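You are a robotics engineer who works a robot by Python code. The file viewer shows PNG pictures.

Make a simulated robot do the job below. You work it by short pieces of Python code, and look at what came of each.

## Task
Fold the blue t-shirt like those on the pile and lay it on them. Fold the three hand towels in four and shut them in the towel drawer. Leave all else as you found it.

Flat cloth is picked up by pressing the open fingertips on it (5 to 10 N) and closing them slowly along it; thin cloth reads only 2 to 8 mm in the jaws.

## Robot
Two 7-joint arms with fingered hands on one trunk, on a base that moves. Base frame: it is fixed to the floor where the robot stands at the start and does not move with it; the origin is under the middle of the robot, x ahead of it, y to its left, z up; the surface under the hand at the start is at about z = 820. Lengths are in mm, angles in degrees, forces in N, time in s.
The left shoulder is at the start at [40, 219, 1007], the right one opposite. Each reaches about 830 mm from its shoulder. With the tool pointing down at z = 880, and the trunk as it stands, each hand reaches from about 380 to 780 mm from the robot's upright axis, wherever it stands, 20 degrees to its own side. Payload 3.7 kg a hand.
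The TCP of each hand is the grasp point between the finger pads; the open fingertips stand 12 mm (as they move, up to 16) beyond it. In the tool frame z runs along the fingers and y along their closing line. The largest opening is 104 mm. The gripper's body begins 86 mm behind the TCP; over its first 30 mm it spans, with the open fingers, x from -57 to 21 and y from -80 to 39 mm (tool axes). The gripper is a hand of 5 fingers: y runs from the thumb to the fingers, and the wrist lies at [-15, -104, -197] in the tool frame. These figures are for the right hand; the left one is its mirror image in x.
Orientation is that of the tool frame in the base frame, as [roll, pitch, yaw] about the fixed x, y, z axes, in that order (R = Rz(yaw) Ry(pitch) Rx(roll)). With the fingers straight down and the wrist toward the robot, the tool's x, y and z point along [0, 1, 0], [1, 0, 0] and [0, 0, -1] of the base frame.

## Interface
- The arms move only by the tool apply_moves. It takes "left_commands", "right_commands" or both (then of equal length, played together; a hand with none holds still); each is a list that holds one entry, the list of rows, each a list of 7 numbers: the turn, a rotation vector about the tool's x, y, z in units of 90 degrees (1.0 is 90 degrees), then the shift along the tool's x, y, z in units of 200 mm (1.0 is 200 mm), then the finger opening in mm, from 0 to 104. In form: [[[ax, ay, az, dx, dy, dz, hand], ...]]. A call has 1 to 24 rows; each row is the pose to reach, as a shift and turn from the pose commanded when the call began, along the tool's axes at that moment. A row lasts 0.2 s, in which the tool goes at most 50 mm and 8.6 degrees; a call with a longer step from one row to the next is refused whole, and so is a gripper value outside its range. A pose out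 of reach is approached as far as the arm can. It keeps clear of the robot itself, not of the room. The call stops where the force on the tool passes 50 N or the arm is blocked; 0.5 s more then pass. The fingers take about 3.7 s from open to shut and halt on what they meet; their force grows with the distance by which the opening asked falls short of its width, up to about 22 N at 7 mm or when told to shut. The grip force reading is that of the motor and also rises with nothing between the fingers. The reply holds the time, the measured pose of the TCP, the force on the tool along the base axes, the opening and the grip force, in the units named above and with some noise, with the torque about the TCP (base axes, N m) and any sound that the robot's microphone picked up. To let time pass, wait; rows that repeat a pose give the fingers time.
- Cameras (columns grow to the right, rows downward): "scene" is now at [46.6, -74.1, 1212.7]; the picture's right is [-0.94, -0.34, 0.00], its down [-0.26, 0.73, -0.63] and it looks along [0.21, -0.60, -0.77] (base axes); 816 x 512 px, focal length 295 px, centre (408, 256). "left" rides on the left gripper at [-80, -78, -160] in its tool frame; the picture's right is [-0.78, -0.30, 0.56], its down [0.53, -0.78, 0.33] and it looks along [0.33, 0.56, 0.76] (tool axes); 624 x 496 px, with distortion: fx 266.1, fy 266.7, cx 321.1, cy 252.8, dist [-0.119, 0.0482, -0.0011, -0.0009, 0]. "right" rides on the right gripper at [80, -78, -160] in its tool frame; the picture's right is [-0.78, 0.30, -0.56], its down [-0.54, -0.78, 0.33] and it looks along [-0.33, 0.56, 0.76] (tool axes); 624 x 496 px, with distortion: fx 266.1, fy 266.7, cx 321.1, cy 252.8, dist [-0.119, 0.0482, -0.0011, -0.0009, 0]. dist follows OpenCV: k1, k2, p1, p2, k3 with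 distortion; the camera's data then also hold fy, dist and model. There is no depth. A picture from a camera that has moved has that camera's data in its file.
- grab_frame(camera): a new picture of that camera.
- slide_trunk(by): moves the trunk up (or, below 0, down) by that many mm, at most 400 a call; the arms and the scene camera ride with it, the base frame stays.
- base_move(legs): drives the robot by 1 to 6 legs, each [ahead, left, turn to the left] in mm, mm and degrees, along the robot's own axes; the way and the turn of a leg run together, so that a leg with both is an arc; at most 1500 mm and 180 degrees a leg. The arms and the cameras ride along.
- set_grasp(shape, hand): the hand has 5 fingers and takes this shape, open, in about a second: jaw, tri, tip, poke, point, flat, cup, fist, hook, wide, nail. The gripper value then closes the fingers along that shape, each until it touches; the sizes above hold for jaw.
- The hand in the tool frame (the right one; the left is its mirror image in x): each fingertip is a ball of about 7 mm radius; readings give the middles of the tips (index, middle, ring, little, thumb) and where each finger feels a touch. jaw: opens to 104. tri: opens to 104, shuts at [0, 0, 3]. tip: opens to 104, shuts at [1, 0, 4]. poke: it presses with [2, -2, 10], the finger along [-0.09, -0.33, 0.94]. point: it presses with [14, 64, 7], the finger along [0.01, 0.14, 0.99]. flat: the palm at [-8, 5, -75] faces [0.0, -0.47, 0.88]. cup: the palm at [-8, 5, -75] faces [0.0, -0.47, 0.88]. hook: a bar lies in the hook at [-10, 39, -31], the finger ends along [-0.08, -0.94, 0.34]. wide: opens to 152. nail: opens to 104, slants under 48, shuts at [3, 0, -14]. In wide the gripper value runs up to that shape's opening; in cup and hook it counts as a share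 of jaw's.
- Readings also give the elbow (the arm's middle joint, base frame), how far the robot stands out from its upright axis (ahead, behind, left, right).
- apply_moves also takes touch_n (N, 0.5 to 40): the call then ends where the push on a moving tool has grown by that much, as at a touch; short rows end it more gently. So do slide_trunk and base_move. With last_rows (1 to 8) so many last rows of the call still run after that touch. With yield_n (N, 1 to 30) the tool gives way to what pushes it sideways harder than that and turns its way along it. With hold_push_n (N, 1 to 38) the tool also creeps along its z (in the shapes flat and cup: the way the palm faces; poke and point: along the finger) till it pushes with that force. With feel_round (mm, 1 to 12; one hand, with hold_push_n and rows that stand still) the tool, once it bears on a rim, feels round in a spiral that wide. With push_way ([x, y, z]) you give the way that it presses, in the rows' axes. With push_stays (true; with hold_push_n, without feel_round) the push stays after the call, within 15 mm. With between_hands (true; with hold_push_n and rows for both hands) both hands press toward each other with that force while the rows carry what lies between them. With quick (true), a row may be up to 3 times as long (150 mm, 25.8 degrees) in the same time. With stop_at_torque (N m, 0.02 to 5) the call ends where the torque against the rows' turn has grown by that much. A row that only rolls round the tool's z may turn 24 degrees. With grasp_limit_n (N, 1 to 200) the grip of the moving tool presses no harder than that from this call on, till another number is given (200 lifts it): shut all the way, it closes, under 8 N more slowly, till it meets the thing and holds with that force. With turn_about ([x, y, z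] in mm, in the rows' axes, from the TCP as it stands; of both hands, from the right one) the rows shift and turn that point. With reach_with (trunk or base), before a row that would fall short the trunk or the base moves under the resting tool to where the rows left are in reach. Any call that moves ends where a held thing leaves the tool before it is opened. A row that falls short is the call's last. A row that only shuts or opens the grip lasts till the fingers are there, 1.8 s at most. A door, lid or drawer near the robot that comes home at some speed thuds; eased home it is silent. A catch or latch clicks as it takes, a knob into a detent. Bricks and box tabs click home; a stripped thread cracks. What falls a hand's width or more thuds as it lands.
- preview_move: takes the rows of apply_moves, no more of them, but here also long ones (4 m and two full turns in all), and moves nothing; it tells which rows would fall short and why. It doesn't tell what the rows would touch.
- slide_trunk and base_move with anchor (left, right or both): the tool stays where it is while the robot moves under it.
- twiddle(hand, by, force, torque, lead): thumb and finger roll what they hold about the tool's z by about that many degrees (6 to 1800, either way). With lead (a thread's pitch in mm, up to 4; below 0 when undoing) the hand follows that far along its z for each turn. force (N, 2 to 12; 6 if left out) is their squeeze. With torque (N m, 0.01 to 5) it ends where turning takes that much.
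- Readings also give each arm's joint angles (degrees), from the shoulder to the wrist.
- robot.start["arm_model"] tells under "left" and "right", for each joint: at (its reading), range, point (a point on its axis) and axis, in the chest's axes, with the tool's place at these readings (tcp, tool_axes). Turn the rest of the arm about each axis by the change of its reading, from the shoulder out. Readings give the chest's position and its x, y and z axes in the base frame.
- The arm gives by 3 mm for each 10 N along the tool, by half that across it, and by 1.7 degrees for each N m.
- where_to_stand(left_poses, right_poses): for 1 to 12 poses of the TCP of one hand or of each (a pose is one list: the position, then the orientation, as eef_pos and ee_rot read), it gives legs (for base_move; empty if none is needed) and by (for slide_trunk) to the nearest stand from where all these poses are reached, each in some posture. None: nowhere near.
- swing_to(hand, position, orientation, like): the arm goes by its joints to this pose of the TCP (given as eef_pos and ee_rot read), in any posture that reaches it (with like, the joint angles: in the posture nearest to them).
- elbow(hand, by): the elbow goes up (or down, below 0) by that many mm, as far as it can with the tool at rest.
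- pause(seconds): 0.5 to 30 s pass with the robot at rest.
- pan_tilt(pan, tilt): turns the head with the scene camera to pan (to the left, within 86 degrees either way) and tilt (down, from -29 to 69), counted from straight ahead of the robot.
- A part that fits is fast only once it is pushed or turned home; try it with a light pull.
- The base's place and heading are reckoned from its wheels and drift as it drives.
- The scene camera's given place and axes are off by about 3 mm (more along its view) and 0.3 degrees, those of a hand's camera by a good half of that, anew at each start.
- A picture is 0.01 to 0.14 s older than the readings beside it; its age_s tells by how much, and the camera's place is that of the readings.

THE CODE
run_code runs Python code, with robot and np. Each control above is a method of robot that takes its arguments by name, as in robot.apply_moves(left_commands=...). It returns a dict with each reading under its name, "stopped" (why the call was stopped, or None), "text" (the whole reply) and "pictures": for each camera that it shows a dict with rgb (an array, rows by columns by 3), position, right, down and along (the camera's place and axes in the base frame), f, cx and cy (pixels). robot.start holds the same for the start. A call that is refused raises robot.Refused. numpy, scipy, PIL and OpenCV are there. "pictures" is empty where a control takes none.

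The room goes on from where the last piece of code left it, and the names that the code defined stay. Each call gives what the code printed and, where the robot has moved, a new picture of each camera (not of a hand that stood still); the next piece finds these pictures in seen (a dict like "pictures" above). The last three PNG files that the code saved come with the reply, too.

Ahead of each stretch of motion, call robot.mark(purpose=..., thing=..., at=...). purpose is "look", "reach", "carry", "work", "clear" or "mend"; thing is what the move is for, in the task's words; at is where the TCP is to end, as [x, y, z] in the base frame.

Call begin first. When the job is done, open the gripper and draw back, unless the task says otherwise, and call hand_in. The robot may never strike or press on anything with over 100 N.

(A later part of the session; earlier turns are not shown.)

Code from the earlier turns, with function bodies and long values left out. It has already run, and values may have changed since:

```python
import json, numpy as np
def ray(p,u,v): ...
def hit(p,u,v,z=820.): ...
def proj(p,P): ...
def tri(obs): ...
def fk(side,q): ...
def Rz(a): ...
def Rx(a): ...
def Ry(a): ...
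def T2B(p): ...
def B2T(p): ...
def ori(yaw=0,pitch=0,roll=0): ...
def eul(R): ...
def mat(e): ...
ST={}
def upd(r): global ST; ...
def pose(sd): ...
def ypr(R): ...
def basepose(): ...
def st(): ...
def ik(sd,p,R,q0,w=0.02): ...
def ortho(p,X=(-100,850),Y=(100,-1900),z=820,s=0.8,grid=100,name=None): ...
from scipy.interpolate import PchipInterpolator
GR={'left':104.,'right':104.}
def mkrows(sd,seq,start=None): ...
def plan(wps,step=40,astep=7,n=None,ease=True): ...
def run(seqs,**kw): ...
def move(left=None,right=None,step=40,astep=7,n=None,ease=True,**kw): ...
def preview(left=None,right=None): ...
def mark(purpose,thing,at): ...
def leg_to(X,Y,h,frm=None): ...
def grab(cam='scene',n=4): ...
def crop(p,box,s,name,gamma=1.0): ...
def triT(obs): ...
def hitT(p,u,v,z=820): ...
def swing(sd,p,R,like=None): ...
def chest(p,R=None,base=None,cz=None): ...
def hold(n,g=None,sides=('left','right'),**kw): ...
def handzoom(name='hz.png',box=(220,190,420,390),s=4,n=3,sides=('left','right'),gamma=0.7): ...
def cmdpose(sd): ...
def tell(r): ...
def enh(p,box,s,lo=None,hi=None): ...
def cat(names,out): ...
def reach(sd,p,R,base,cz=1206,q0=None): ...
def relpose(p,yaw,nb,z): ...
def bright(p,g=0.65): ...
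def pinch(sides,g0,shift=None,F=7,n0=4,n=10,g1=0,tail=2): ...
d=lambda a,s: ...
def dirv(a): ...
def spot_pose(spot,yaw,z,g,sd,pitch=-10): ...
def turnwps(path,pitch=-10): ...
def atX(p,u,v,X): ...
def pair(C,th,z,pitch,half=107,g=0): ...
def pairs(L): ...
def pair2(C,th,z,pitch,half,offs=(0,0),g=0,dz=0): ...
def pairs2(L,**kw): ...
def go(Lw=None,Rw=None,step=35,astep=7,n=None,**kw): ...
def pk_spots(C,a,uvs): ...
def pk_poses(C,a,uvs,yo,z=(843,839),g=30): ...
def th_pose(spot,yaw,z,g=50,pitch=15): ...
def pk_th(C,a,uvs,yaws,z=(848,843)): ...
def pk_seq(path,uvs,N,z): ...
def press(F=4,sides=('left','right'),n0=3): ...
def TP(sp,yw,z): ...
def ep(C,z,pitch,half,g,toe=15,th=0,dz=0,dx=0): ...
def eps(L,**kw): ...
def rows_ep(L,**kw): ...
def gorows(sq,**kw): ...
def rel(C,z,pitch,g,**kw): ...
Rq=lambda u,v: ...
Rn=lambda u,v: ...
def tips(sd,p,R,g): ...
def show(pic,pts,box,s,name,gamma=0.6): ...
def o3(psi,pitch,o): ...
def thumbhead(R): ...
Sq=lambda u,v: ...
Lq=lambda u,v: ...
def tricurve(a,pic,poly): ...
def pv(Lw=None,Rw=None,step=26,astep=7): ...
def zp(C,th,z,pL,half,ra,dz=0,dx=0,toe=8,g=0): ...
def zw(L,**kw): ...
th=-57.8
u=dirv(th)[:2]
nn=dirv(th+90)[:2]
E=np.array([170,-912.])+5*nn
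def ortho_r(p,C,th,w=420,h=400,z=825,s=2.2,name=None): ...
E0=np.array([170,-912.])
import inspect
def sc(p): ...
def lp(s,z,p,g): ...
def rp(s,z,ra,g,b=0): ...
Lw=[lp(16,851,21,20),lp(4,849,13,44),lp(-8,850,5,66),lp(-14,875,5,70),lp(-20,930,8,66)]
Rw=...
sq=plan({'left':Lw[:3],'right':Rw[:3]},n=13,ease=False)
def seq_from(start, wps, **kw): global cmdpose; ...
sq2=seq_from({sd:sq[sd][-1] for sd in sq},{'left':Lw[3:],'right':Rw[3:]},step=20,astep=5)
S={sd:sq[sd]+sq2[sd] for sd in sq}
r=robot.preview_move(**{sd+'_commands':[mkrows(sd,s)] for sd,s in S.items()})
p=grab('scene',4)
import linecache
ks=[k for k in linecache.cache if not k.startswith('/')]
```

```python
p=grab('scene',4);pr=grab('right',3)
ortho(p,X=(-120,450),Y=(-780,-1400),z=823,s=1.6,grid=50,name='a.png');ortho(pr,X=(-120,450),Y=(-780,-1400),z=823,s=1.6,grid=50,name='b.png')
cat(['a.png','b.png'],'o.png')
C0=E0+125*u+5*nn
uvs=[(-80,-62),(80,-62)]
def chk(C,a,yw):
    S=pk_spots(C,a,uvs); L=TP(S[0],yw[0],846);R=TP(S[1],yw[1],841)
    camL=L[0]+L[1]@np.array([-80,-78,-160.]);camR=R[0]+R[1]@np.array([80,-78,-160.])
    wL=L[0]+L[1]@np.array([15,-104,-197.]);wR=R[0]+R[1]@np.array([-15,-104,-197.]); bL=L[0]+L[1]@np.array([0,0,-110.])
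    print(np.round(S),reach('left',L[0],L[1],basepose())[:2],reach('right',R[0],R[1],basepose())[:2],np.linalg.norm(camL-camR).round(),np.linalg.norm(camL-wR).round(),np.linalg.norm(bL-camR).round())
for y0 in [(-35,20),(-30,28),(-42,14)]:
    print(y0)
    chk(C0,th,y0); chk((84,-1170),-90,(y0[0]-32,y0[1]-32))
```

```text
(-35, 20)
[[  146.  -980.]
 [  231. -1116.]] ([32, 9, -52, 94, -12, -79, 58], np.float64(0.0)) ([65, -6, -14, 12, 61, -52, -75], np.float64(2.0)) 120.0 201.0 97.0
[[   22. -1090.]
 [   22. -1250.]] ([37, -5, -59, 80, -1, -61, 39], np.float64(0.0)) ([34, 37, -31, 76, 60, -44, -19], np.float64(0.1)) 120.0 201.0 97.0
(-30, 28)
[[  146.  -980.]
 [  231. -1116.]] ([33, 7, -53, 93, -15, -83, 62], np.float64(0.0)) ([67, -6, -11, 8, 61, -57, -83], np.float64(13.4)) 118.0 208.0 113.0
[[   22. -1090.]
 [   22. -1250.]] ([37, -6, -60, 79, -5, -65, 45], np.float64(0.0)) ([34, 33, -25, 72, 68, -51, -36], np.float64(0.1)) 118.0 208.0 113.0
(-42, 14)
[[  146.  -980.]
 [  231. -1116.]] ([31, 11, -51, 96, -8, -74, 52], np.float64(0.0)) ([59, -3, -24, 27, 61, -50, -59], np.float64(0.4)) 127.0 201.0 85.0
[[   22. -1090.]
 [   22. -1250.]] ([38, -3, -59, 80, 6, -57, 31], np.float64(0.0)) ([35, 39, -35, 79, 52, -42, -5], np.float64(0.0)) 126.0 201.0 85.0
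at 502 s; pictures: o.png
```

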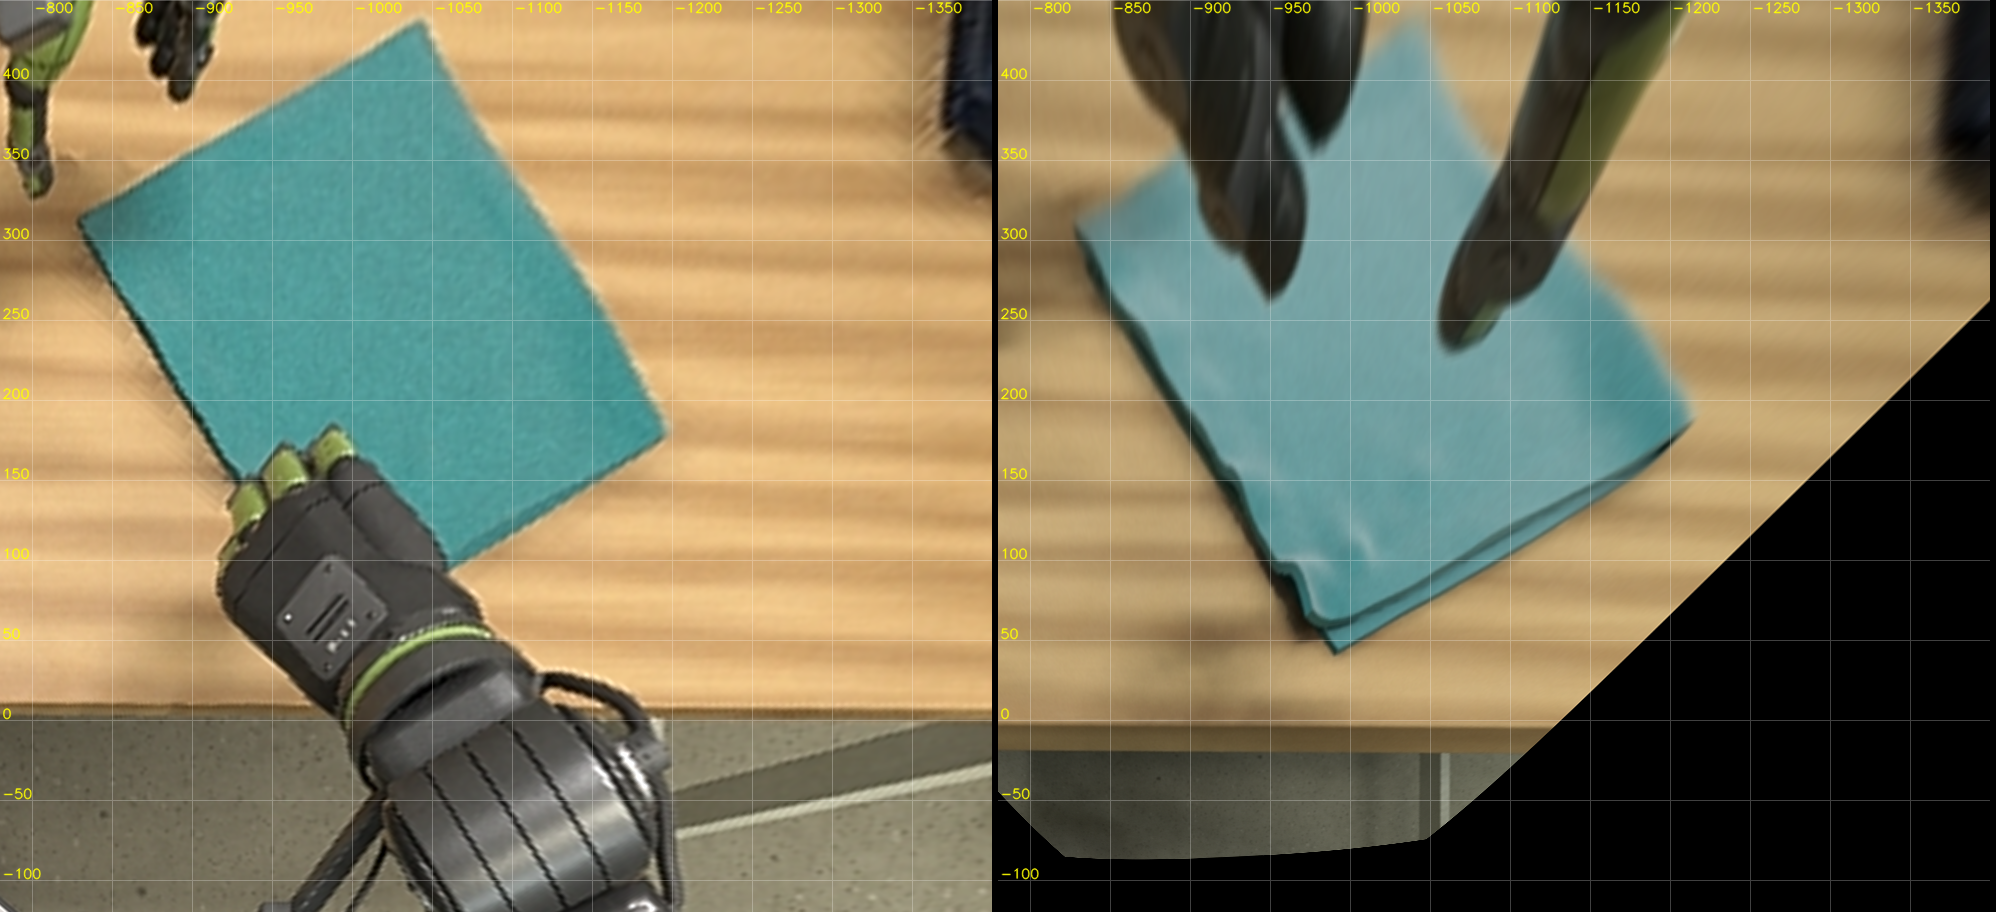

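```python
C0=np.array([237.,-1017.]);a0=-58.
uvs=[(-85,-70),(75,-70)]; y0=(-32,12)
def tp2(C,a,z=(846,841)):
    S=pk_spots(C,a,uvs); return TP(S[0],y0[0]+a-a0,z[0]),TP(S[1],y0[1]+a-a0,z[1])
F0=C0+150*dirv(a0+90)[:2];F1=np.array([237.,-1120.])
def pkpath(N):
    tt=[0,.35,.68,1];f=PchipInterpolator(tt,[0,.45,.8,1]);g=PchipInterpolator(tt,[0,.1,.45,1])
    v=np.ones(N);v[0]=v[-1]=0.45;v[1]=v[-2]=0.85;uu=np.clip(np.cumsum(v)/v.sum(),0,1)
    out=[]
    for t in uu:
        a=a0-32*float(g(t));F=F0+(F1-F0)*float(f(t)); out.append((F-150*dirv(a+90)[:2],a))
    return out
for C,a in [(C0,a0)]+pkpath(6):
    L,R=tp2(C,a);camR=R[0]+R[1]@np.array([80,-78,-160.]);bL=L[0]+L[1]@np.array([0,0,-110.])
    print(np.round(pk_spots(C,a,uvs)).tolist(),round(a),reach('left',L[0],L[1],basepose())[:2],reach('right',R[0],R[1],basepose())[:2],np.linalg.norm(bL-camR).round())
L,R=tp2(C0,a0,(851,846))
Lw=[((255,-850,935),ori(-50,10,-5),58),((205,-925,915),ori(-40,13),48),(L[0]+[2,4,22],L[1],40),L]
Rw=[((70,-1010,940),o3(-35,36,70),40),((170,-1085,920),o3(-8,22,22),40),(R[0]+[-4,0,22],R[1],40),R]
pv(Lw,Rw)
```

```text
[[133.0, -982.0], [217.0, -1118.0]] -58 ([32, 7, -54, 94, -15, -83, 62], np.float64(0.0)) ([54, 2, -29, 38, 61, -50, -51], np.float64(0.2)) 81.0
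[[115.0, -1005.0], [199.0, -1141.0]] -58 ([34, 3, -56, 90, -16, -83, 63], np.float64(0.0)) ([53, 5, -27, 40, 62, -52, -53], np.float64(0.2)) 81.0
[[84.0, -1040.0], [163.0, -1179.0]] -60 ([36, -3, -59, 83, -17, -83, 65], np.float64(0.0)) ([51, 10, -26, 44, 64, -54, -53], np.float64(0.2)) 81.0
[[50.0, -1067.0], [117.0, -1212.0]] -65 ([37, -8, -61, 79, -16, -80, 64], np.float64(0.0)) ([46, 18, -26, 54, 66, -54, -47], np.float64(0.1)) 81.0
[[24.0, -1068.0], [68.0, -1221.0]] -74 ([35, -7, -62, 83, -14, -76, 58], np.float64(0.0)) ([39, 29, -31, 70, 63, -48, -29], np.float64(0.1)) 81.0
[[15.0, -1050.0], [32.0, -1209.0]] -84 ([32, -2, -61, 90, -9, -72, 49], np.float64(0.0)) ([34, 38, -38, 84, 50, -42, -2], np.float64(0.0)) 81.0
[[17.0, -1035.0], [17.0, -1195.0]] -90 ([31, 2, -60, 94, -5, -69, 42], np.float64(0.0)) ([30, 41, -38, 92, 38, -44, 14], np.float64(0.0)) 81.0
14 every row is in reach
at 502 s; pictures: scene
```

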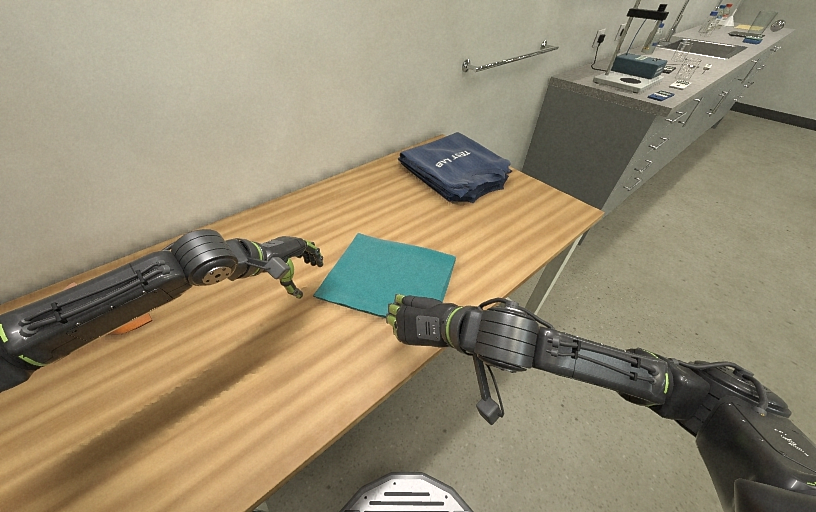

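```python
for y0,uvs in [((-32,12),[(-85,-70),(75,-70)]),((-32,16),[(-92,-70),(82,-70)]),((-32,18),[(-95,-70),(80,-70)])]:
    L,R=tp2(C0,a0);camR=R[0]+R[1]@np.array([80,-78,-160.]);camL=L[0]+L[1]@np.array([-80,-78,-160.])
    print(y0,(L[1].T@(camR-L[0])).round(),(R[1].T@(camL-R[0])).round(),reach('right',R[0],R[1],basepose())[:2])
```

```text
(-32, 12) [ -74.   30. -128.] [ 154. -160. -186.] ([54, 2, -29, 38, 61, -50, -51], np.float64(0.2))
(-32, 16) [ -88.   43. -125.] [ 179. -153. -184.] ([58, -1, -22, 28, 62, -52, -62], np.float64(0.4))
(-32, 18) [ -92.   44. -124.] [ 186. -147. -182.] ([59, -2, -21, 26, 63, -53, -65], np.float64(0.4))
at 502 s; pictures: none, as the robot has not moved
```

```python
y0,uvs=((-32,16),[(-92,-70),(82,-70)])
L,R=tp2(C0,a0,(850,845))
Lw=[((255,-850,935),ori(-50,10,-5),58),((205,-920,915),ori(-40,13),48),(L[0]+[2,4,22],L[1],40),L]
Rw=[((70,-1010,940),o3(-35,36,70),40),((170,-1088,920),o3(-6,22,24),40),(R[0]+[-4,0,22],R[1],40),R]
mark('reach','teal hand towel',L[0])
r=go(Lw,Rw,step=28,astep=7.5)
if r and not r['stopped']:
    mark('work','teal hand towel',tp2(*pkpath(4)[-1])[0][0])
    press(3)
p=grab('scene',3); ortho(p,X=(-120,450),Y=(-780,-1400),z=823,s=1.6,grid=50,name='o.png'); st()
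```

```text
pressed [('left', array([ 150.6, -991.5,  846.8]), [0.3, 0.9, 1.8]), ('right', array([  247.7, -1117.2,   841.8]), [-0.7, 0.1, 1.8])]
t 506.5 stop None base [-256.8 -667.1  -40.1] chest z 1206.2
  left [ 150.6 -991.5  846.8] [-31.8  13.9  -0.2] F [-0.1  0.9  1.8] w 40.0 gf 0.1 jaw q [49, 15, -77, 96, 0, -88, 82] elb [ 141.4 -626.7 1003.9]
  right [  247.7 -1117.2   841.8] [16.  13.8 -0.1] F [-0.7 -0.2  1.8] w 38.4 gf 0.0 jaw q [61, 6, -50, 32, 86, -46, -57] elb [ -156.1 -1051.4  1064.1]
at 507 s; pictures: scene, right, left, o.png
```

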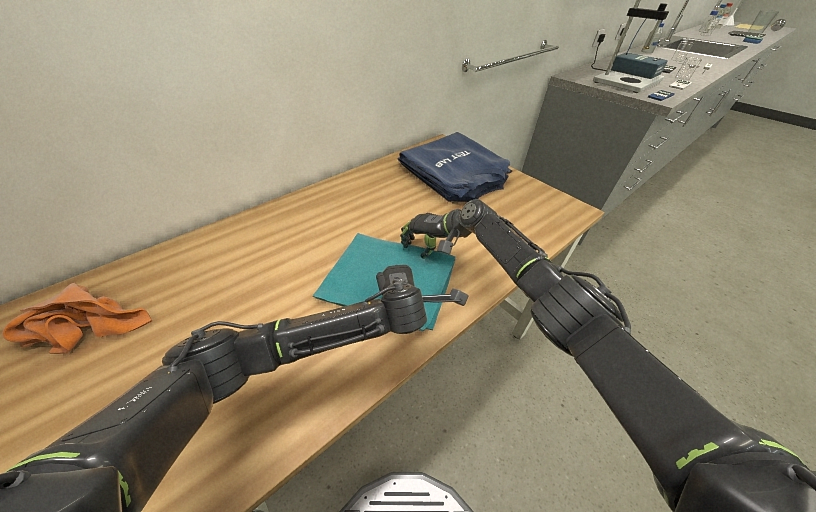

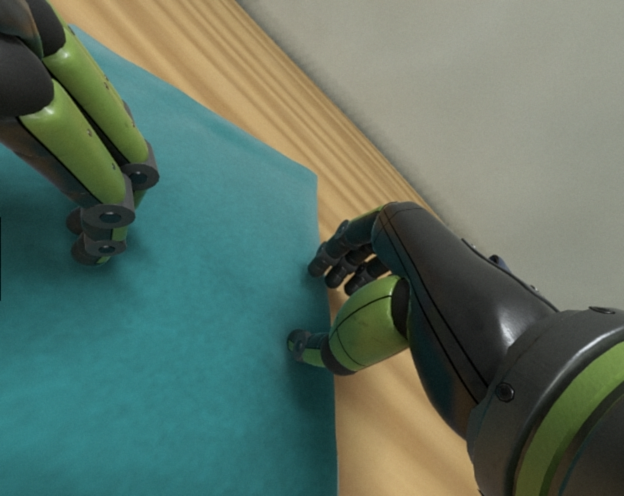

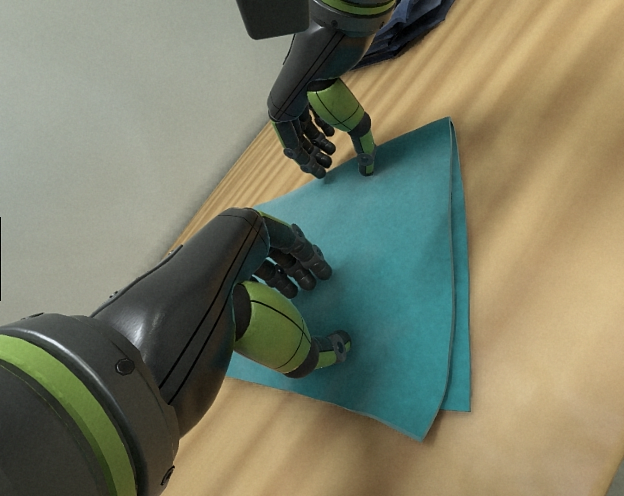

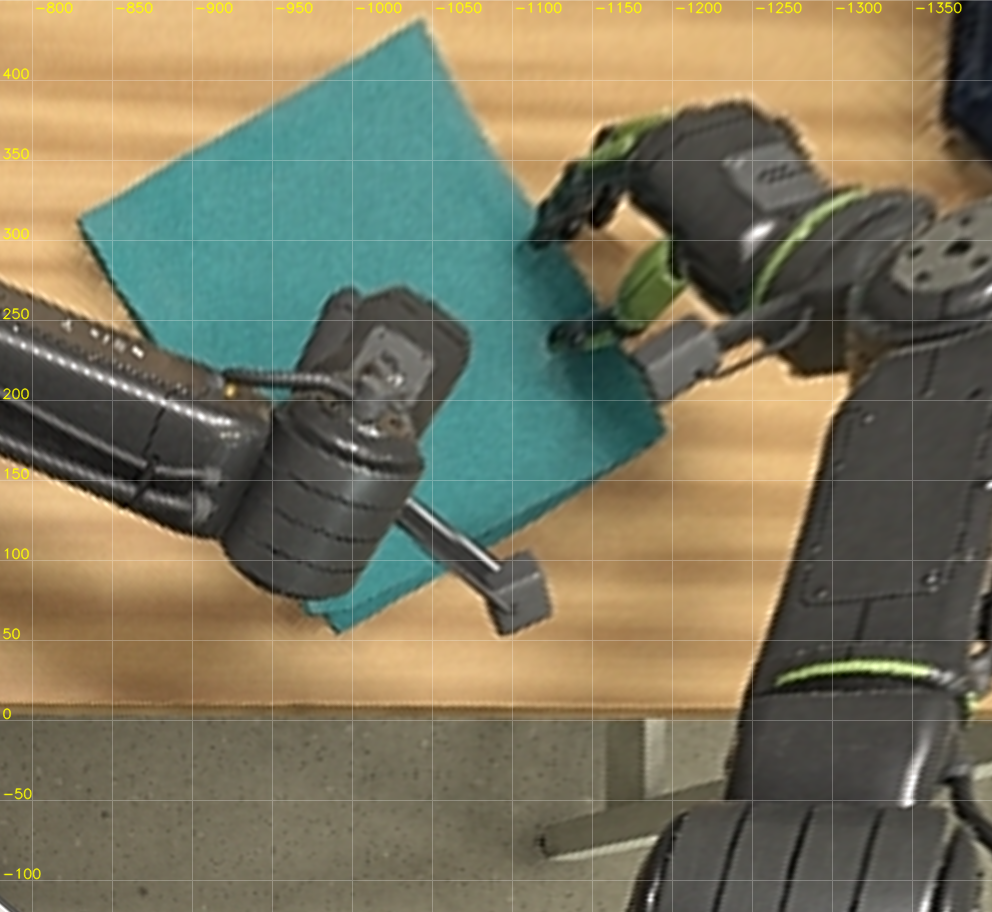

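```python
z=(cmdpose('left')[0][2]-0.3,cmdpose('right')[0][2]-0.3);print(z)
S=[tp2(C,a,z) for C,a in pkpath(20)]
S={'left':[s[0] for s in S],'right':[s[1] for s in S]}
r=robot.preview_move(**{sd+'_commands':[mkrows(sd,s)] for sd,s in S.items()}); print(r['text'][:200])
if r['text'].startswith('every row'): run(S,hold_push_n=3)
p=grab('scene',3); ortho(p,X=(-120,450),Y=(-780,-1400),z=823,s=1.6,grid=50,name='o.png'); st()
```

```text
(np.float64(846.5), np.float64(841.5))
every row is in reach
left fingertips at the last pose, as now bent (base frame): [[-95.0, -1231.0, 848.0], [-78.0, -1230.0, 848.0], [-62.0, -1230.0, 851.0], [-47.0, -1229.0, 864.0], [-90.0, -1177.0, 
t 511.1 stop None base [-256.8 -667.1  -40.1] chest z 1206.1
  left [   27.7 -1054.6   846.2] [-64.2  14.    0. ] F [-0.5 -1.5  7.2] w 40.9 gf 0.0 jaw q [50, 8, -82, 96, 5, -69, 66] elb [ 122.5 -657.2 1003. ]
  right [   42.7 -1211.1   841.1] [-16.1  14.5   0.2] F [ 1.8 -1.9  8.2] w 41.5 gf 0.1 jaw q [32, 43, -40, 90, 47, -40, 6] elb [ -389.3 -1106.2  1012. ]
at 512 s; pictures: scene, right, left, o.png
```

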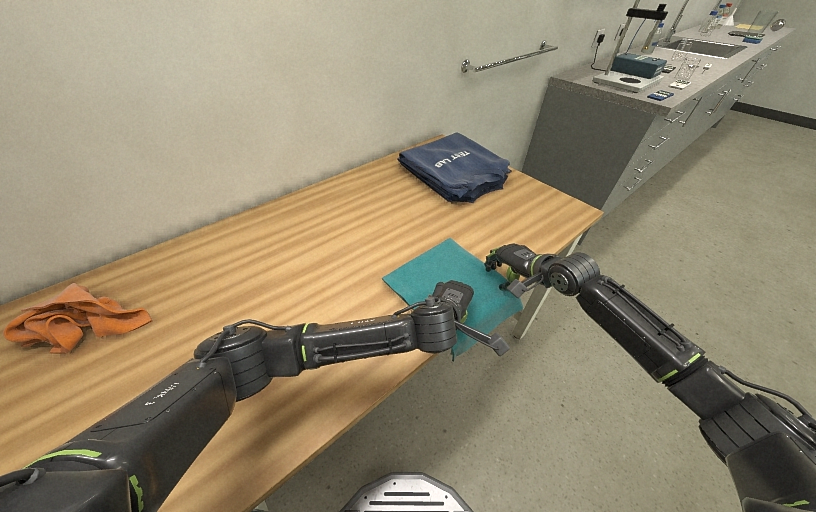

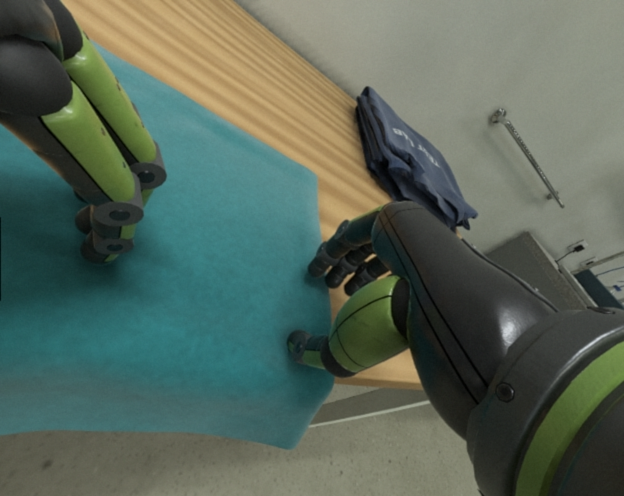

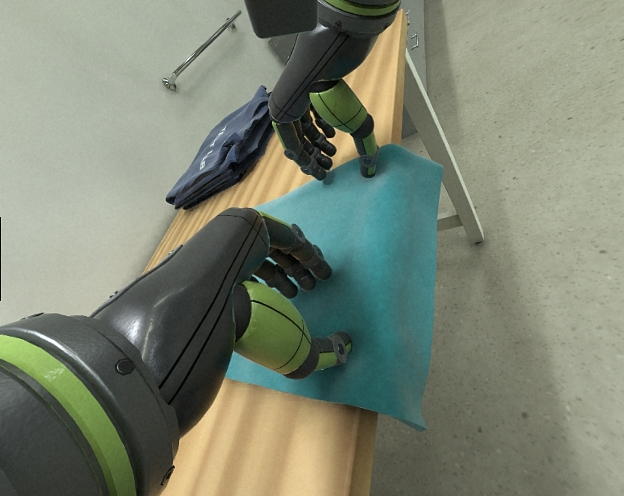

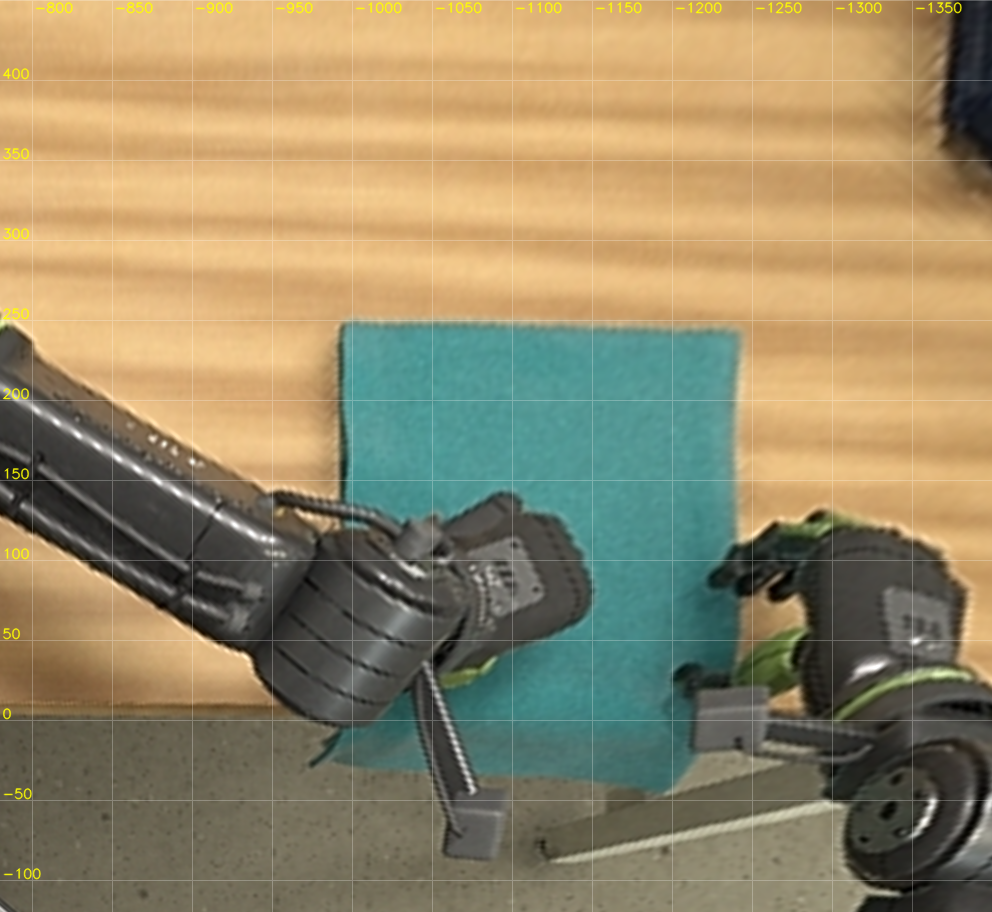

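```python
pL=pose('left')[0];pR=pose('right')[0]
mark('clear','teal hand towel',(311,-908,1010))
r=go([(pL+[0,-2,24],ori(-64,14),42),((130,-1010,935),ori(-62,16),46),((290,-900,1010),ori(-56,22),52)],
     [(pR+[2,0,24],ori(-17,14),42),((66,-1208,930),ori(-26,13),44),((85,-1205,990),ori(-34,12),48)],step=34)
if r and not r['stopped']:
    mark('reach','orange hand towel',(390,-570,990))
    r=upd(robot.base_move(legs=[leg_to(-228,-380,0)])); tell(r); st()
    So=grab('scene',4); Lo=grab('left',3); Ro=grab('right',3)
    ortho(So,X=(380,780),Y=(-170,-600),z=823,s=2.3,grid=50,name='o.png')
```

```text
t 517.5 stop None base [-223.9 -375.3    1.7] chest z 1206.3
  left [ 337.7 -190.6 1008.6] [-14.3  22.2   0.1] F [-0.1  0.6 -0.9] w 51.1 gf 0.0 jaw q [60, 53, -63, 114, 32, -55, 50] elb [ -12.1   89.  1111.9]
  right [ 387.4 -554.8  986.6] [ 7.5 11.6 -0.2] F [0.1 0.2 0.2] w 45.9 gf 0.0 jaw q [48, 34, -38, 99, 30, -75, 32] elb [  38.4 -757.1 1039. ]
at 517 s; pictures: scene, right, left, o.png
```

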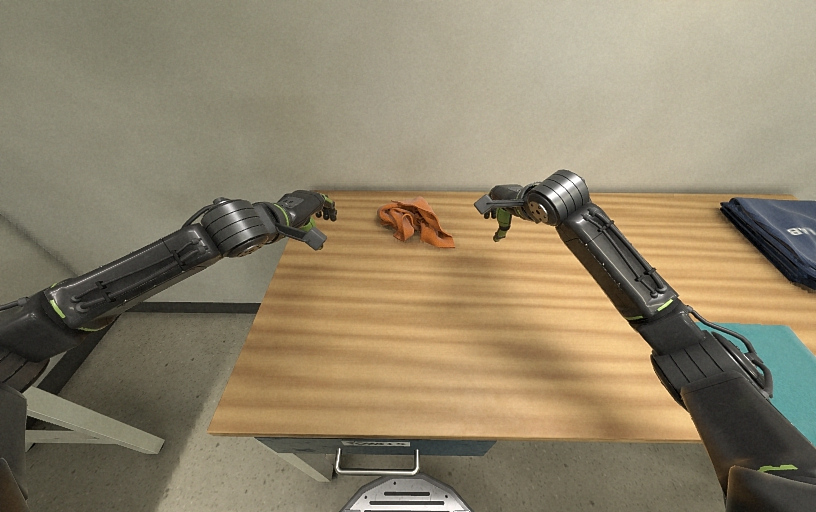

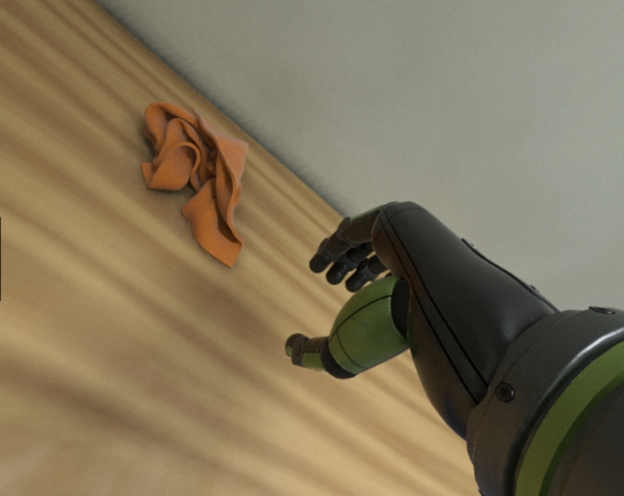

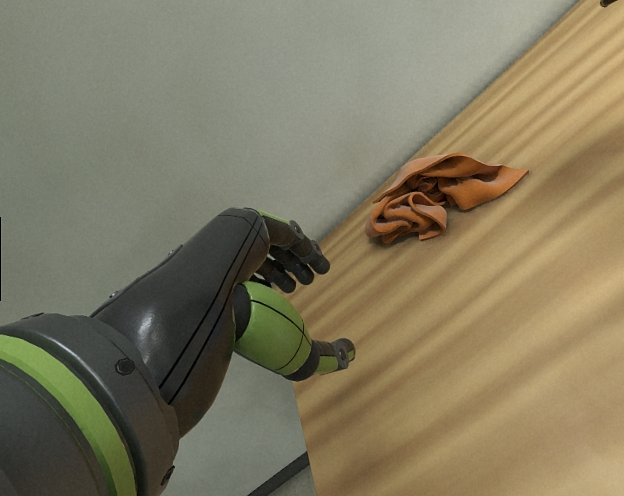

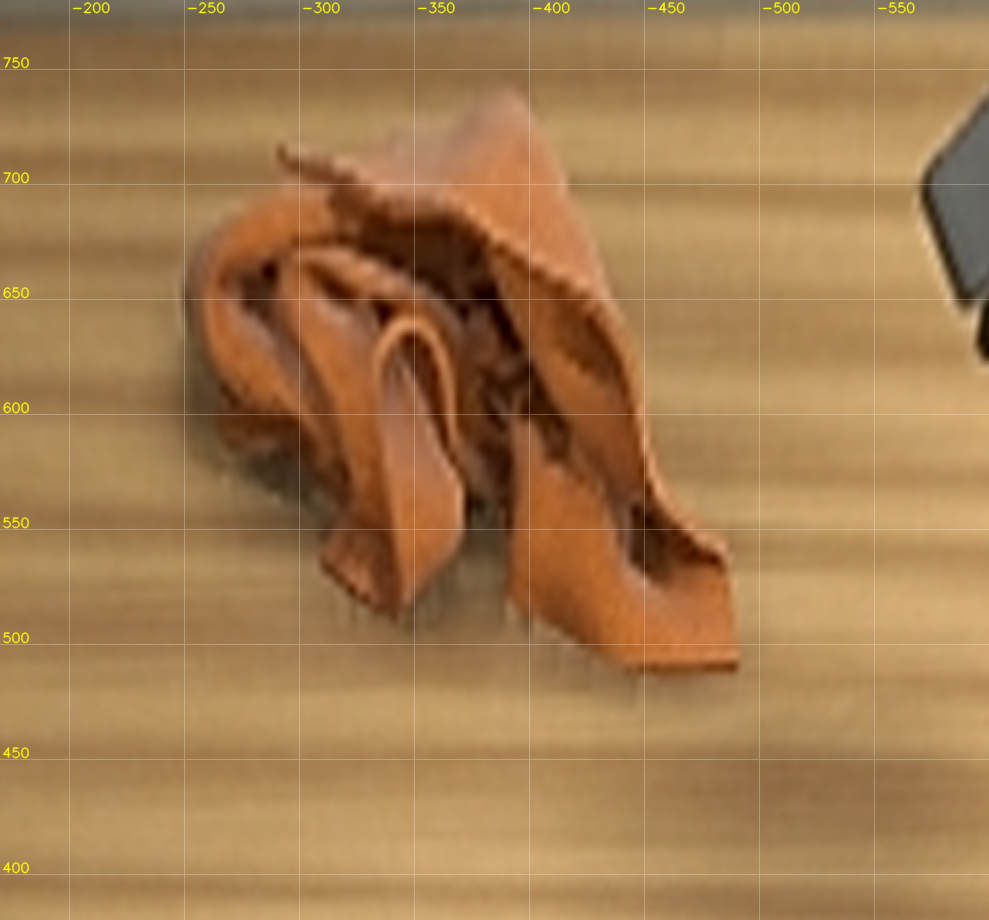

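```python
Lo=grab('left',6); Ro=grab('right',6)
crop(Lo,(355,135,545,265),7,'l.png',0.6);crop(Ro,(125,85,275,285),6,'r.png',0.6);crop(So,(368,185,468,260),11,'s.png',0.7)
```

```text
at 517 s; pictures: l.png, r.png, s.png
```

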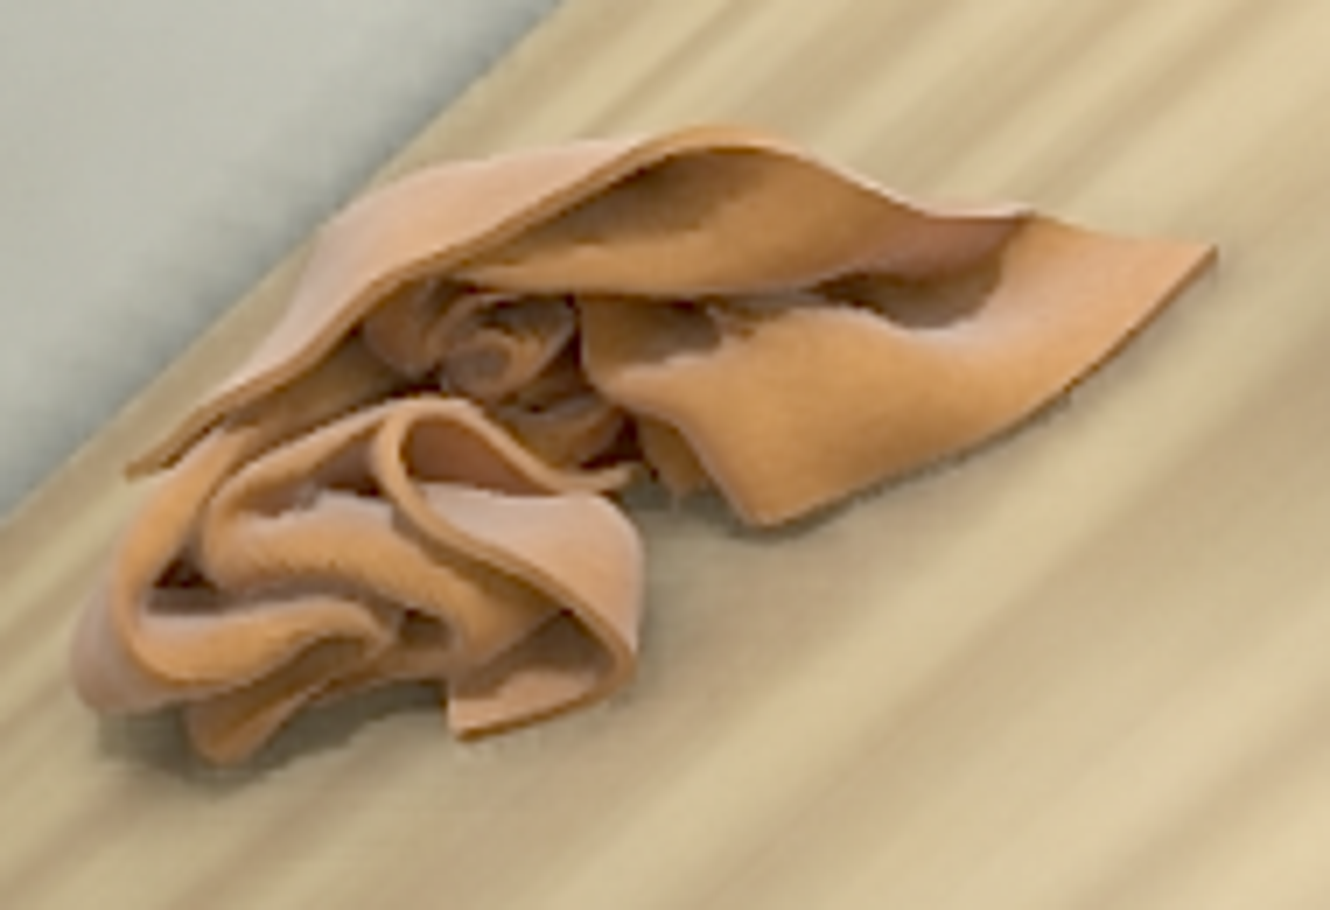

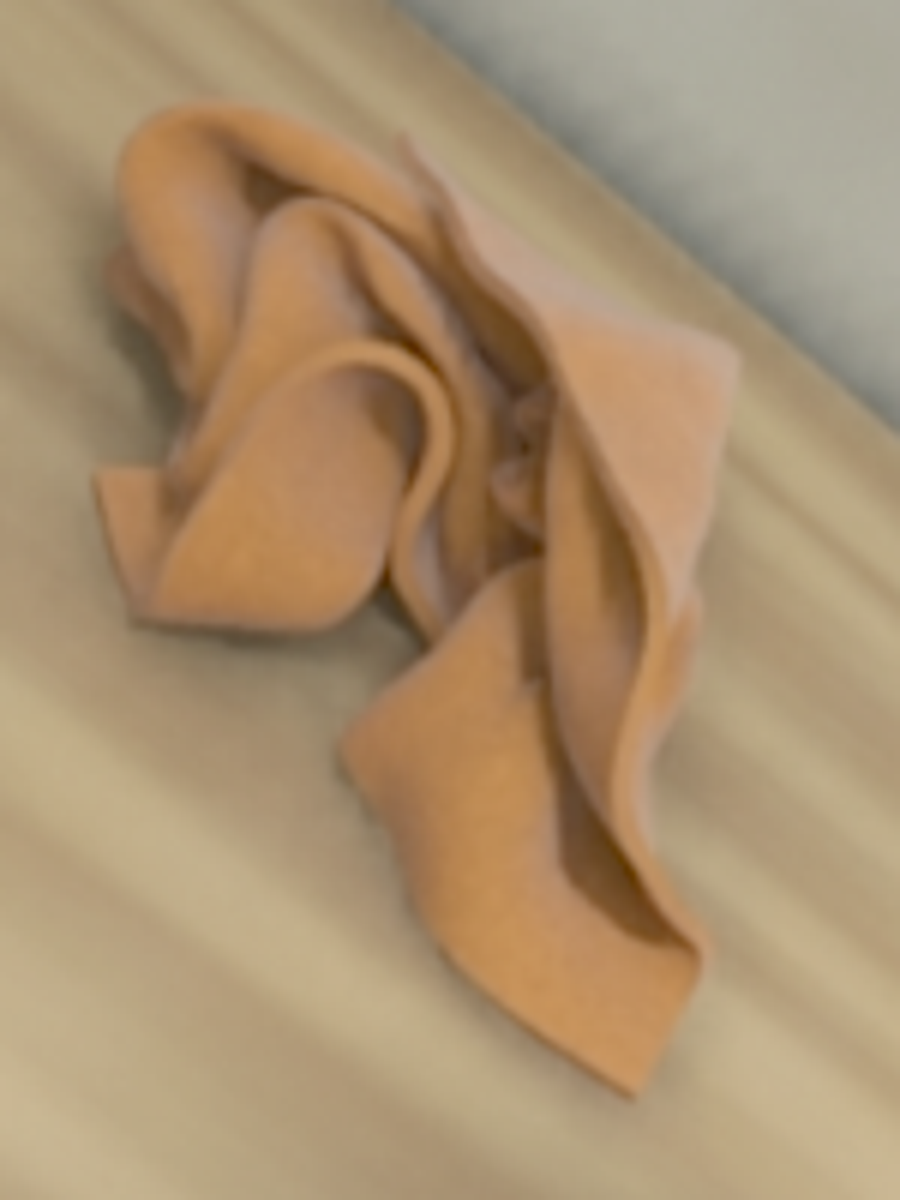

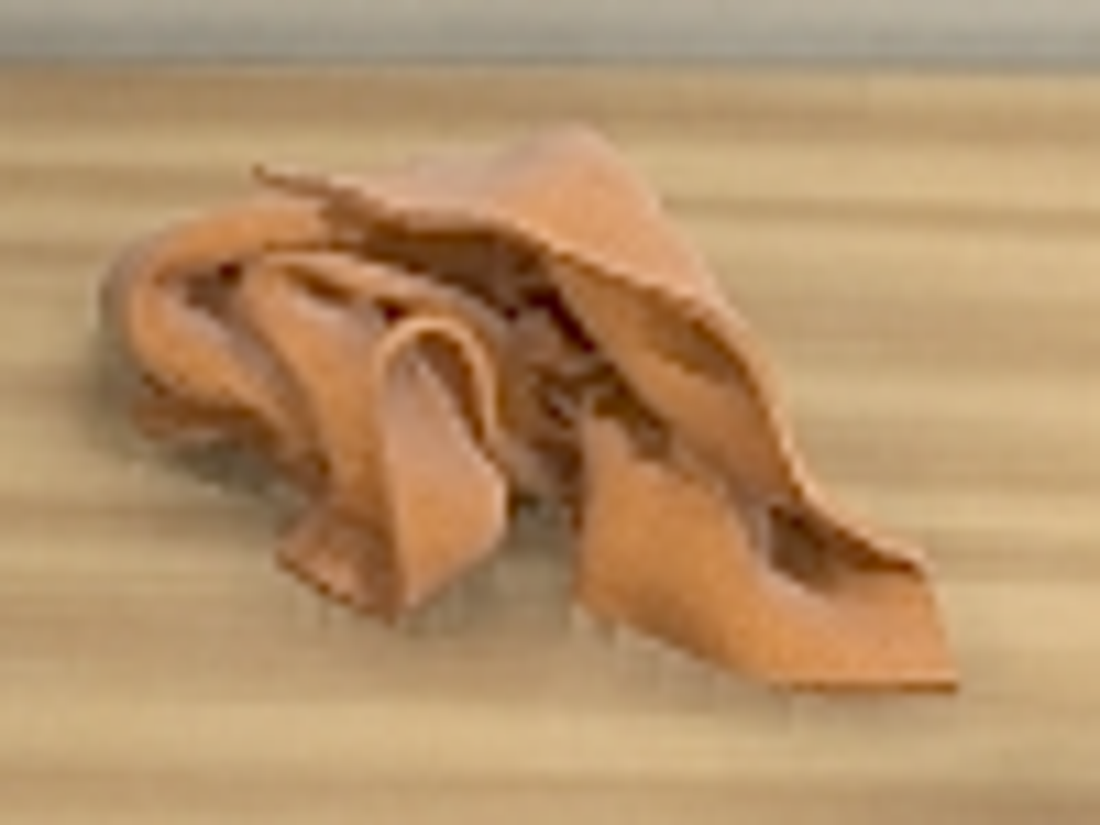

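```python
Lq=lambda u,v:(Lo,355+u/7-.5,135+v/7-.5); Rq=lambda u,v:(Ro,125+u/6-.5,85+v/6-.5); Sq=lambda u,v:(So,368+u/11-.5,185+v/11-.5)
A,e=triT([Lq(1215,248),Rq(632,1098)]);print('A',A,e,triT([Lq(1215,248),Rq(632,1098),Sq(958,690)]))
K,e=triT([Lq(1030,210),Rq(703,955)]);print('kink',K,e)
Bt,e=triT([Lq(125,475),Rq(403,135)]);print('B',Bt,e,triT([Lq(125,475),Rq(403,135),Sq(255,170)]))
print('C',triT([Lq(455,738),Rq(95,472)]))
print('long edge bend',triT([Lq(765,525),Rq(342,755)]))
edgeL=[Lq(*q) for q in [(1215,248),(1030,210),(930,212),(850,180),(770,140),(700,135),(620,165),(500,228),(380,285),(300,360),(200,425),(125,475)]]
P=[A,K]
for q in [(650,880),(615,800),(635,700),(655,600),(620,500),(565,400),(535,325),(470,260),(430,190)]:
    X,e=tricurve(Rq(*q),Lo,edgeL); P.append(X); print(q,X,e)
P.append(Bt); P=np.array(P); print('len',np.linalg.norm(np.diff(P,axis=0),axis=1).sum())
for q in [(540,1045),(450,965),(405,870)]:
    print(tricurve(Rq(*q),Lo,[Lq(*x) for x in [(1215,248),(1130,335),(1050,405),(900,475),(765,525)]]))
```

```text
A [ 478.7 -494.9  829.3] [0.9 0.9] (array([ 476.8, -491.9,  833. ]), array([0.5, 3.5, 3.9]))
kink [ 515.6 -487.4  838.3] [1. 1.]
B [ 618.6 -307.   885.4] [1.7 1.7] (array([ 621.5, -304.4,  885.4]), array([2.7, 3.8, 5.3]))
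C (array([ 525.6, -316.3,  826.7]), array([1.3, 1.3]))
long edge bend (array([ 508.8, -397.7,  825.7]), array([2.6, 2.6]))
(650, 880) [ 506.4 -468.8  856.7] 0.4
(615, 800) [ 504.2 -453.8  871.8] 0.0
(635, 700) [ 513.6 -444.7  888.5] 0.0
(655, 600) [ 525.6 -435.2  902.4] 0.0
(620, 500) [ 534.9 -417.   908.8] 0.0
(565, 400) [ 546.9 -394.2  909.7] 0.2
(535, 325) [ 561.9 -376.5  908.3] 0.2
(470, 260) [ 556.5 -361.   914.1] 0.0
(430, 190) [ 585.4 -334.   900.1] 0.0
len 304.69596407173924
(array([ 462.3, -473.9,  846.7]), np.float64(0.0))
(array([ 473.6, -448.6,  833.6]), np.float64(0.0))
(array([ 489.2, -427.2,  828.6]), np.float64(0.2))
at 517 s; pictures: none, as the robot has not moved
```

```python
print('far',triT([Rq(738,352),Sq(585,125)]))
es=[Sq(*q) for q in [(255,170),(340,172),(410,160),(500,150),(540,135),(585,125)]]
for q in [(470,198),(520,245),(580,285),(650,315)]: print(q,tricurve(Rq(*q),So,es))
print('curl top',triT([Lq(430,400),Rq(385,350),Sq(430,322)]))
print('ridge2',triT([Lq(235,480),Rq(300,205),Sq(265,255)]))
print('left lump',triT([Lq(125,570),Rq(190,110),Sq(150,260)]))
# wall/table check in arm frame
print('back edge R',[hitT(Ro,u_,v_,821) for u_,v_ in [(125+500/6,85+100/6),(125+880/6,85+420/6)]])
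print('front edge scene',hitT(So,300,435,821),hitT(So,600,439,821))
print(ST['text'][-900:])
```

```text
far (array([ 661.4, -391.3,  874.7]), array([2.9, 2.9]))
(470, 198) (array([ 696.5, -292.5,  831.4]), np.float64(6.8))
(520, 245) (array([ 756.6, -286.6,  788.1]), np.float64(7.4))
(580, 285) (array([ 844.1, -278.1,  728. ]), np.float64(3.4))
(650, 315) (array([ 761. , -333.9,  793.7]), np.float64(0.0))
curl top (array([ 544.5, -355.5,  893.1]), array([3.4, 2.7, 6. ]))
ridge2 (array([ 569.8, -314.2,  892.9]), array([4.2, 6.9, 9.2]))
left lump (array([ 575.3, -282.3,  888.9]), array([4.8, 6.8, 7.6]))
back edge R [array([ 758.2, -261. ,  821. ]), array([ 764.3, -418.8,  821. ])]
front edge scene [   8.  -178.6  821. ] [  16.8 -707.9  821. ]
, 33.7, 3.5], [11.1, 33.4, 3.9], [28.6, 32.9, 1.3], [41.7, 35.5, -11.8], [0.2, -34.4, 2.5]]
left_joint angles: [60.3, 52.7, -63.1, 113.9, 32.5, -55.4, 50.4]
left_elbow: [344.9, -148.0, 1111.9]
right_eef_pos: [441.5, -899.5, 986.6]
right_ee_rot: [168.4, 0.2, 73.0]
right_force: [0.2, 0.1, 0.2]
right_moment: [-0.02, 0.05, 0.0]
right_grip_width: 45.9
right_gripper_force: 0.0
right_shape: jaw
right_fingertips: [[5.9, 30.6, 4.2], [-11.0, 29.6, 3.5], [-27.8, 31.0, 0.0], [-42.9, 33.2, -12.3], [-0.4, -32.3, 3.3]]
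right_joint angles: [48.2, 34.0, -37.5, 99.3, 30.3, -75.4, 32.2]
right_elbow: [40.0, -938.9, 1039.0]
trunk travel left (down, up): [-444.0, 28.0]
robot x, y, heading: [-40.4, -482.6, -22.8]
stands out: [660.0, 310.0, 540.0, 460.0]
chest position: [-37.7, -484.9, 1206.3]
chest axes: [[0.9208, -0.3899, -0.0025], [0.3899, 0.9208, -0.0009], [0.0027, -0.0002, 1.0]]
head pan, tilt: [0.1, 46.1]
at 517 s; pictures: none, as the robot has not moved
```

```python
rl=[Lq(*q) for q in [(130,640),(125,570),(160,505),(200,460),(240,430),(300,400),(340,370)]]
for q in [(160,125),(220,108),(300,140),(370,175),(420,215),(440,250)]: print('lump',q,tricurve(Rq(*q),Lo,rl))
r2=[Lq(*q) for q in [(205,540),(225,490),(270,455),(330,425),(400,400)]]
for q in [(270,225),(310,203),(360,230),(410,280)]: print('r2',q,tricurve(Rq(*q),Lo,r2))
for q in [(410,155),(420,172),(440,205),(455,235),(490,280),(515,300)]: print('edge',q,tricurve(Rq(*q),Lo,edgeL))
for h in (-15,-25,-35):
    B_=np.array([-226,-378,h])
    print(h,reach('left',np.array([590,-338,895.]),ori(-40,45),B_)[:3],reach('right',np.array([485,-475,833.]),ori(10,8),B_)[:3],reach('right',np.array([522,-445,885.]),ori(-20,35),B_)[:3])
```

```text
lump (160, 125) (array([ 498.5, -331.4,  938.6]), np.float64(2.6))
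lump (220, 108) (array([ 524.8, -323. ,  927.2]), np.float64(0.0))
lump (300, 140) (array([ 551.1, -323.2,  913.5]), np.float64(0.0))
lump (370, 175) (array([ 576.2, -325.3,  899.4]), np.float64(0.0))
lump (420, 215) (array([ 665.1, -295. ,  833.7]), np.float64(0.0))
lump (440, 250) (array([ 688.5, -292.9,  811.2]), np.float64(0.0))
r2 (270, 225) (array([ 526.3, -337.2,  912.3]), np.float64(0.2))
r2 (310, 203) (array([ 551.9, -328.6,  902.1]), np.float64(0.0))
r2 (360, 230) (array([ 568.6, -331.3,  892. ]), np.float64(0.2))
r2 (410, 280) (array([ 575.9, -341.8,  884.7]), np.float64(0.2))
edge (410, 155) (array([ 594.6, -322.4,  897.3]), np.float64(0.0))
edge (420, 172) (array([ 590.3, -328. ,  898.6]), np.float64(0.0))
edge (440, 205) (array([ 582.1, -338.8,  901. ]), np.float64(0.2))
edge (455, 235) (array([ 574.3, -348. ,  903.4]), np.float64(0.0))
edge (490, 280) (array([ 553.8, -367.5,  915.4]), np.float64(0.2))
edge (515, 300) (array([ 560.1, -371.2,  911.1]), np.float64(0.0))
-15 ([62, 11, 20, 9, 86, -40, -110], np.float64(6.3), np.float64(0.3)) ([68, -20, -40, 8, 30, -29, 1], np.float64(25.0), np.float64(1.2)) ([66, -21, -89, 22, -8, -46, 98], np.float64(39.0), np.float64(1.9))
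-25 ([43, 19, 16, 40, 85, -39, -86], np.float64(0.3), np.float64(0.0)) ([70, -21, -89, 19, 65, -28, 14], np.float64(59.7), np.float64(2.7)) ([65, -21, -90, 34, -10, -47, 95], np.float64(80.8), np.float64(4.1))
-35 ([38, 56, -50, 54, 22, 17, 46], np.float64(0.1), np.float64(0.0)) ([68, -21, -90, 32, 57, -29, 21], np.float64(101.9), np.float64(4.7)) ([63, -21, -90, 45, -12, -46, 92], np.float64(126.2), np.float64(6.3))
at 517 s; pictures: none, as the robot has not moved
```

```python
mark('reach','orange hand towel',(520,-290,965))
r=upd(robot.base_move(legs=[leg_to(-208,-375,-13)])); tell(r)
r=upd(robot.slide_trunk(by=-90,anchor='both')); tell(r); st()
r=go([((460,-300,1000),ori(-34,32),44),((528,-292,962),ori(-38,42),40)],[((385,-620,985),ori(4,16),46),((440,-545,965),ori(10,20),46)],step=30)
st()
So2=grab('scene',3); Lo2=grab('left',5); Ro2=grab('right',5)
crop(Lo2,(270,170,500,380),5,'l.png',0.6);crop(Ro2,(100,110,330,360),4.5,'r.png',0.6)
```

```text
t 521.1 stop None base [-208.1 -376.4  -13.3] chest z 1115.7
  left [ 382.8 -342.8 1009.2] [-29.4  22.1   0.2] F [-0.   0.8 -0.3] w 51.1 gf 0.0 jaw q [72, 52, -60, 114, 46, -65, 45] elb [ 134.3   11.8 1061.1]
  right [ 337.5 -707.7  987.5] [-7.6 11.6  0. ] F [0.3 0.1 0. ] w 45.9 gf 0.1 jaw q [59, 33, -35, 99, 36, -86, 30] elb [ -20.3 -813.8  990.9]
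t 524.0 stop None base [-208.  -376.3  -13.3] chest z 1116.5
  left [ 528.6 -291.9  960.7] [-37.9  42.   -0.4] F [ 0.   0.4 -0.6] w 40.3 gf 0.1 jaw q [67, 52, -68, 80, 76, -11, 0] elb [ 127.6   14.3 1041.8]
  right [ 439.4 -544.9  963. ] [10.  19.9 -0.1] F [ 0.1 -0.  -0.1] w 45.3 gf 0.1 jaw q [62, 12, -44, 79, 30, -65, 22] elb [  44.9 -715.7  985.1]
at 524 s; pictures: scene, right, left, l.png, r.png
```

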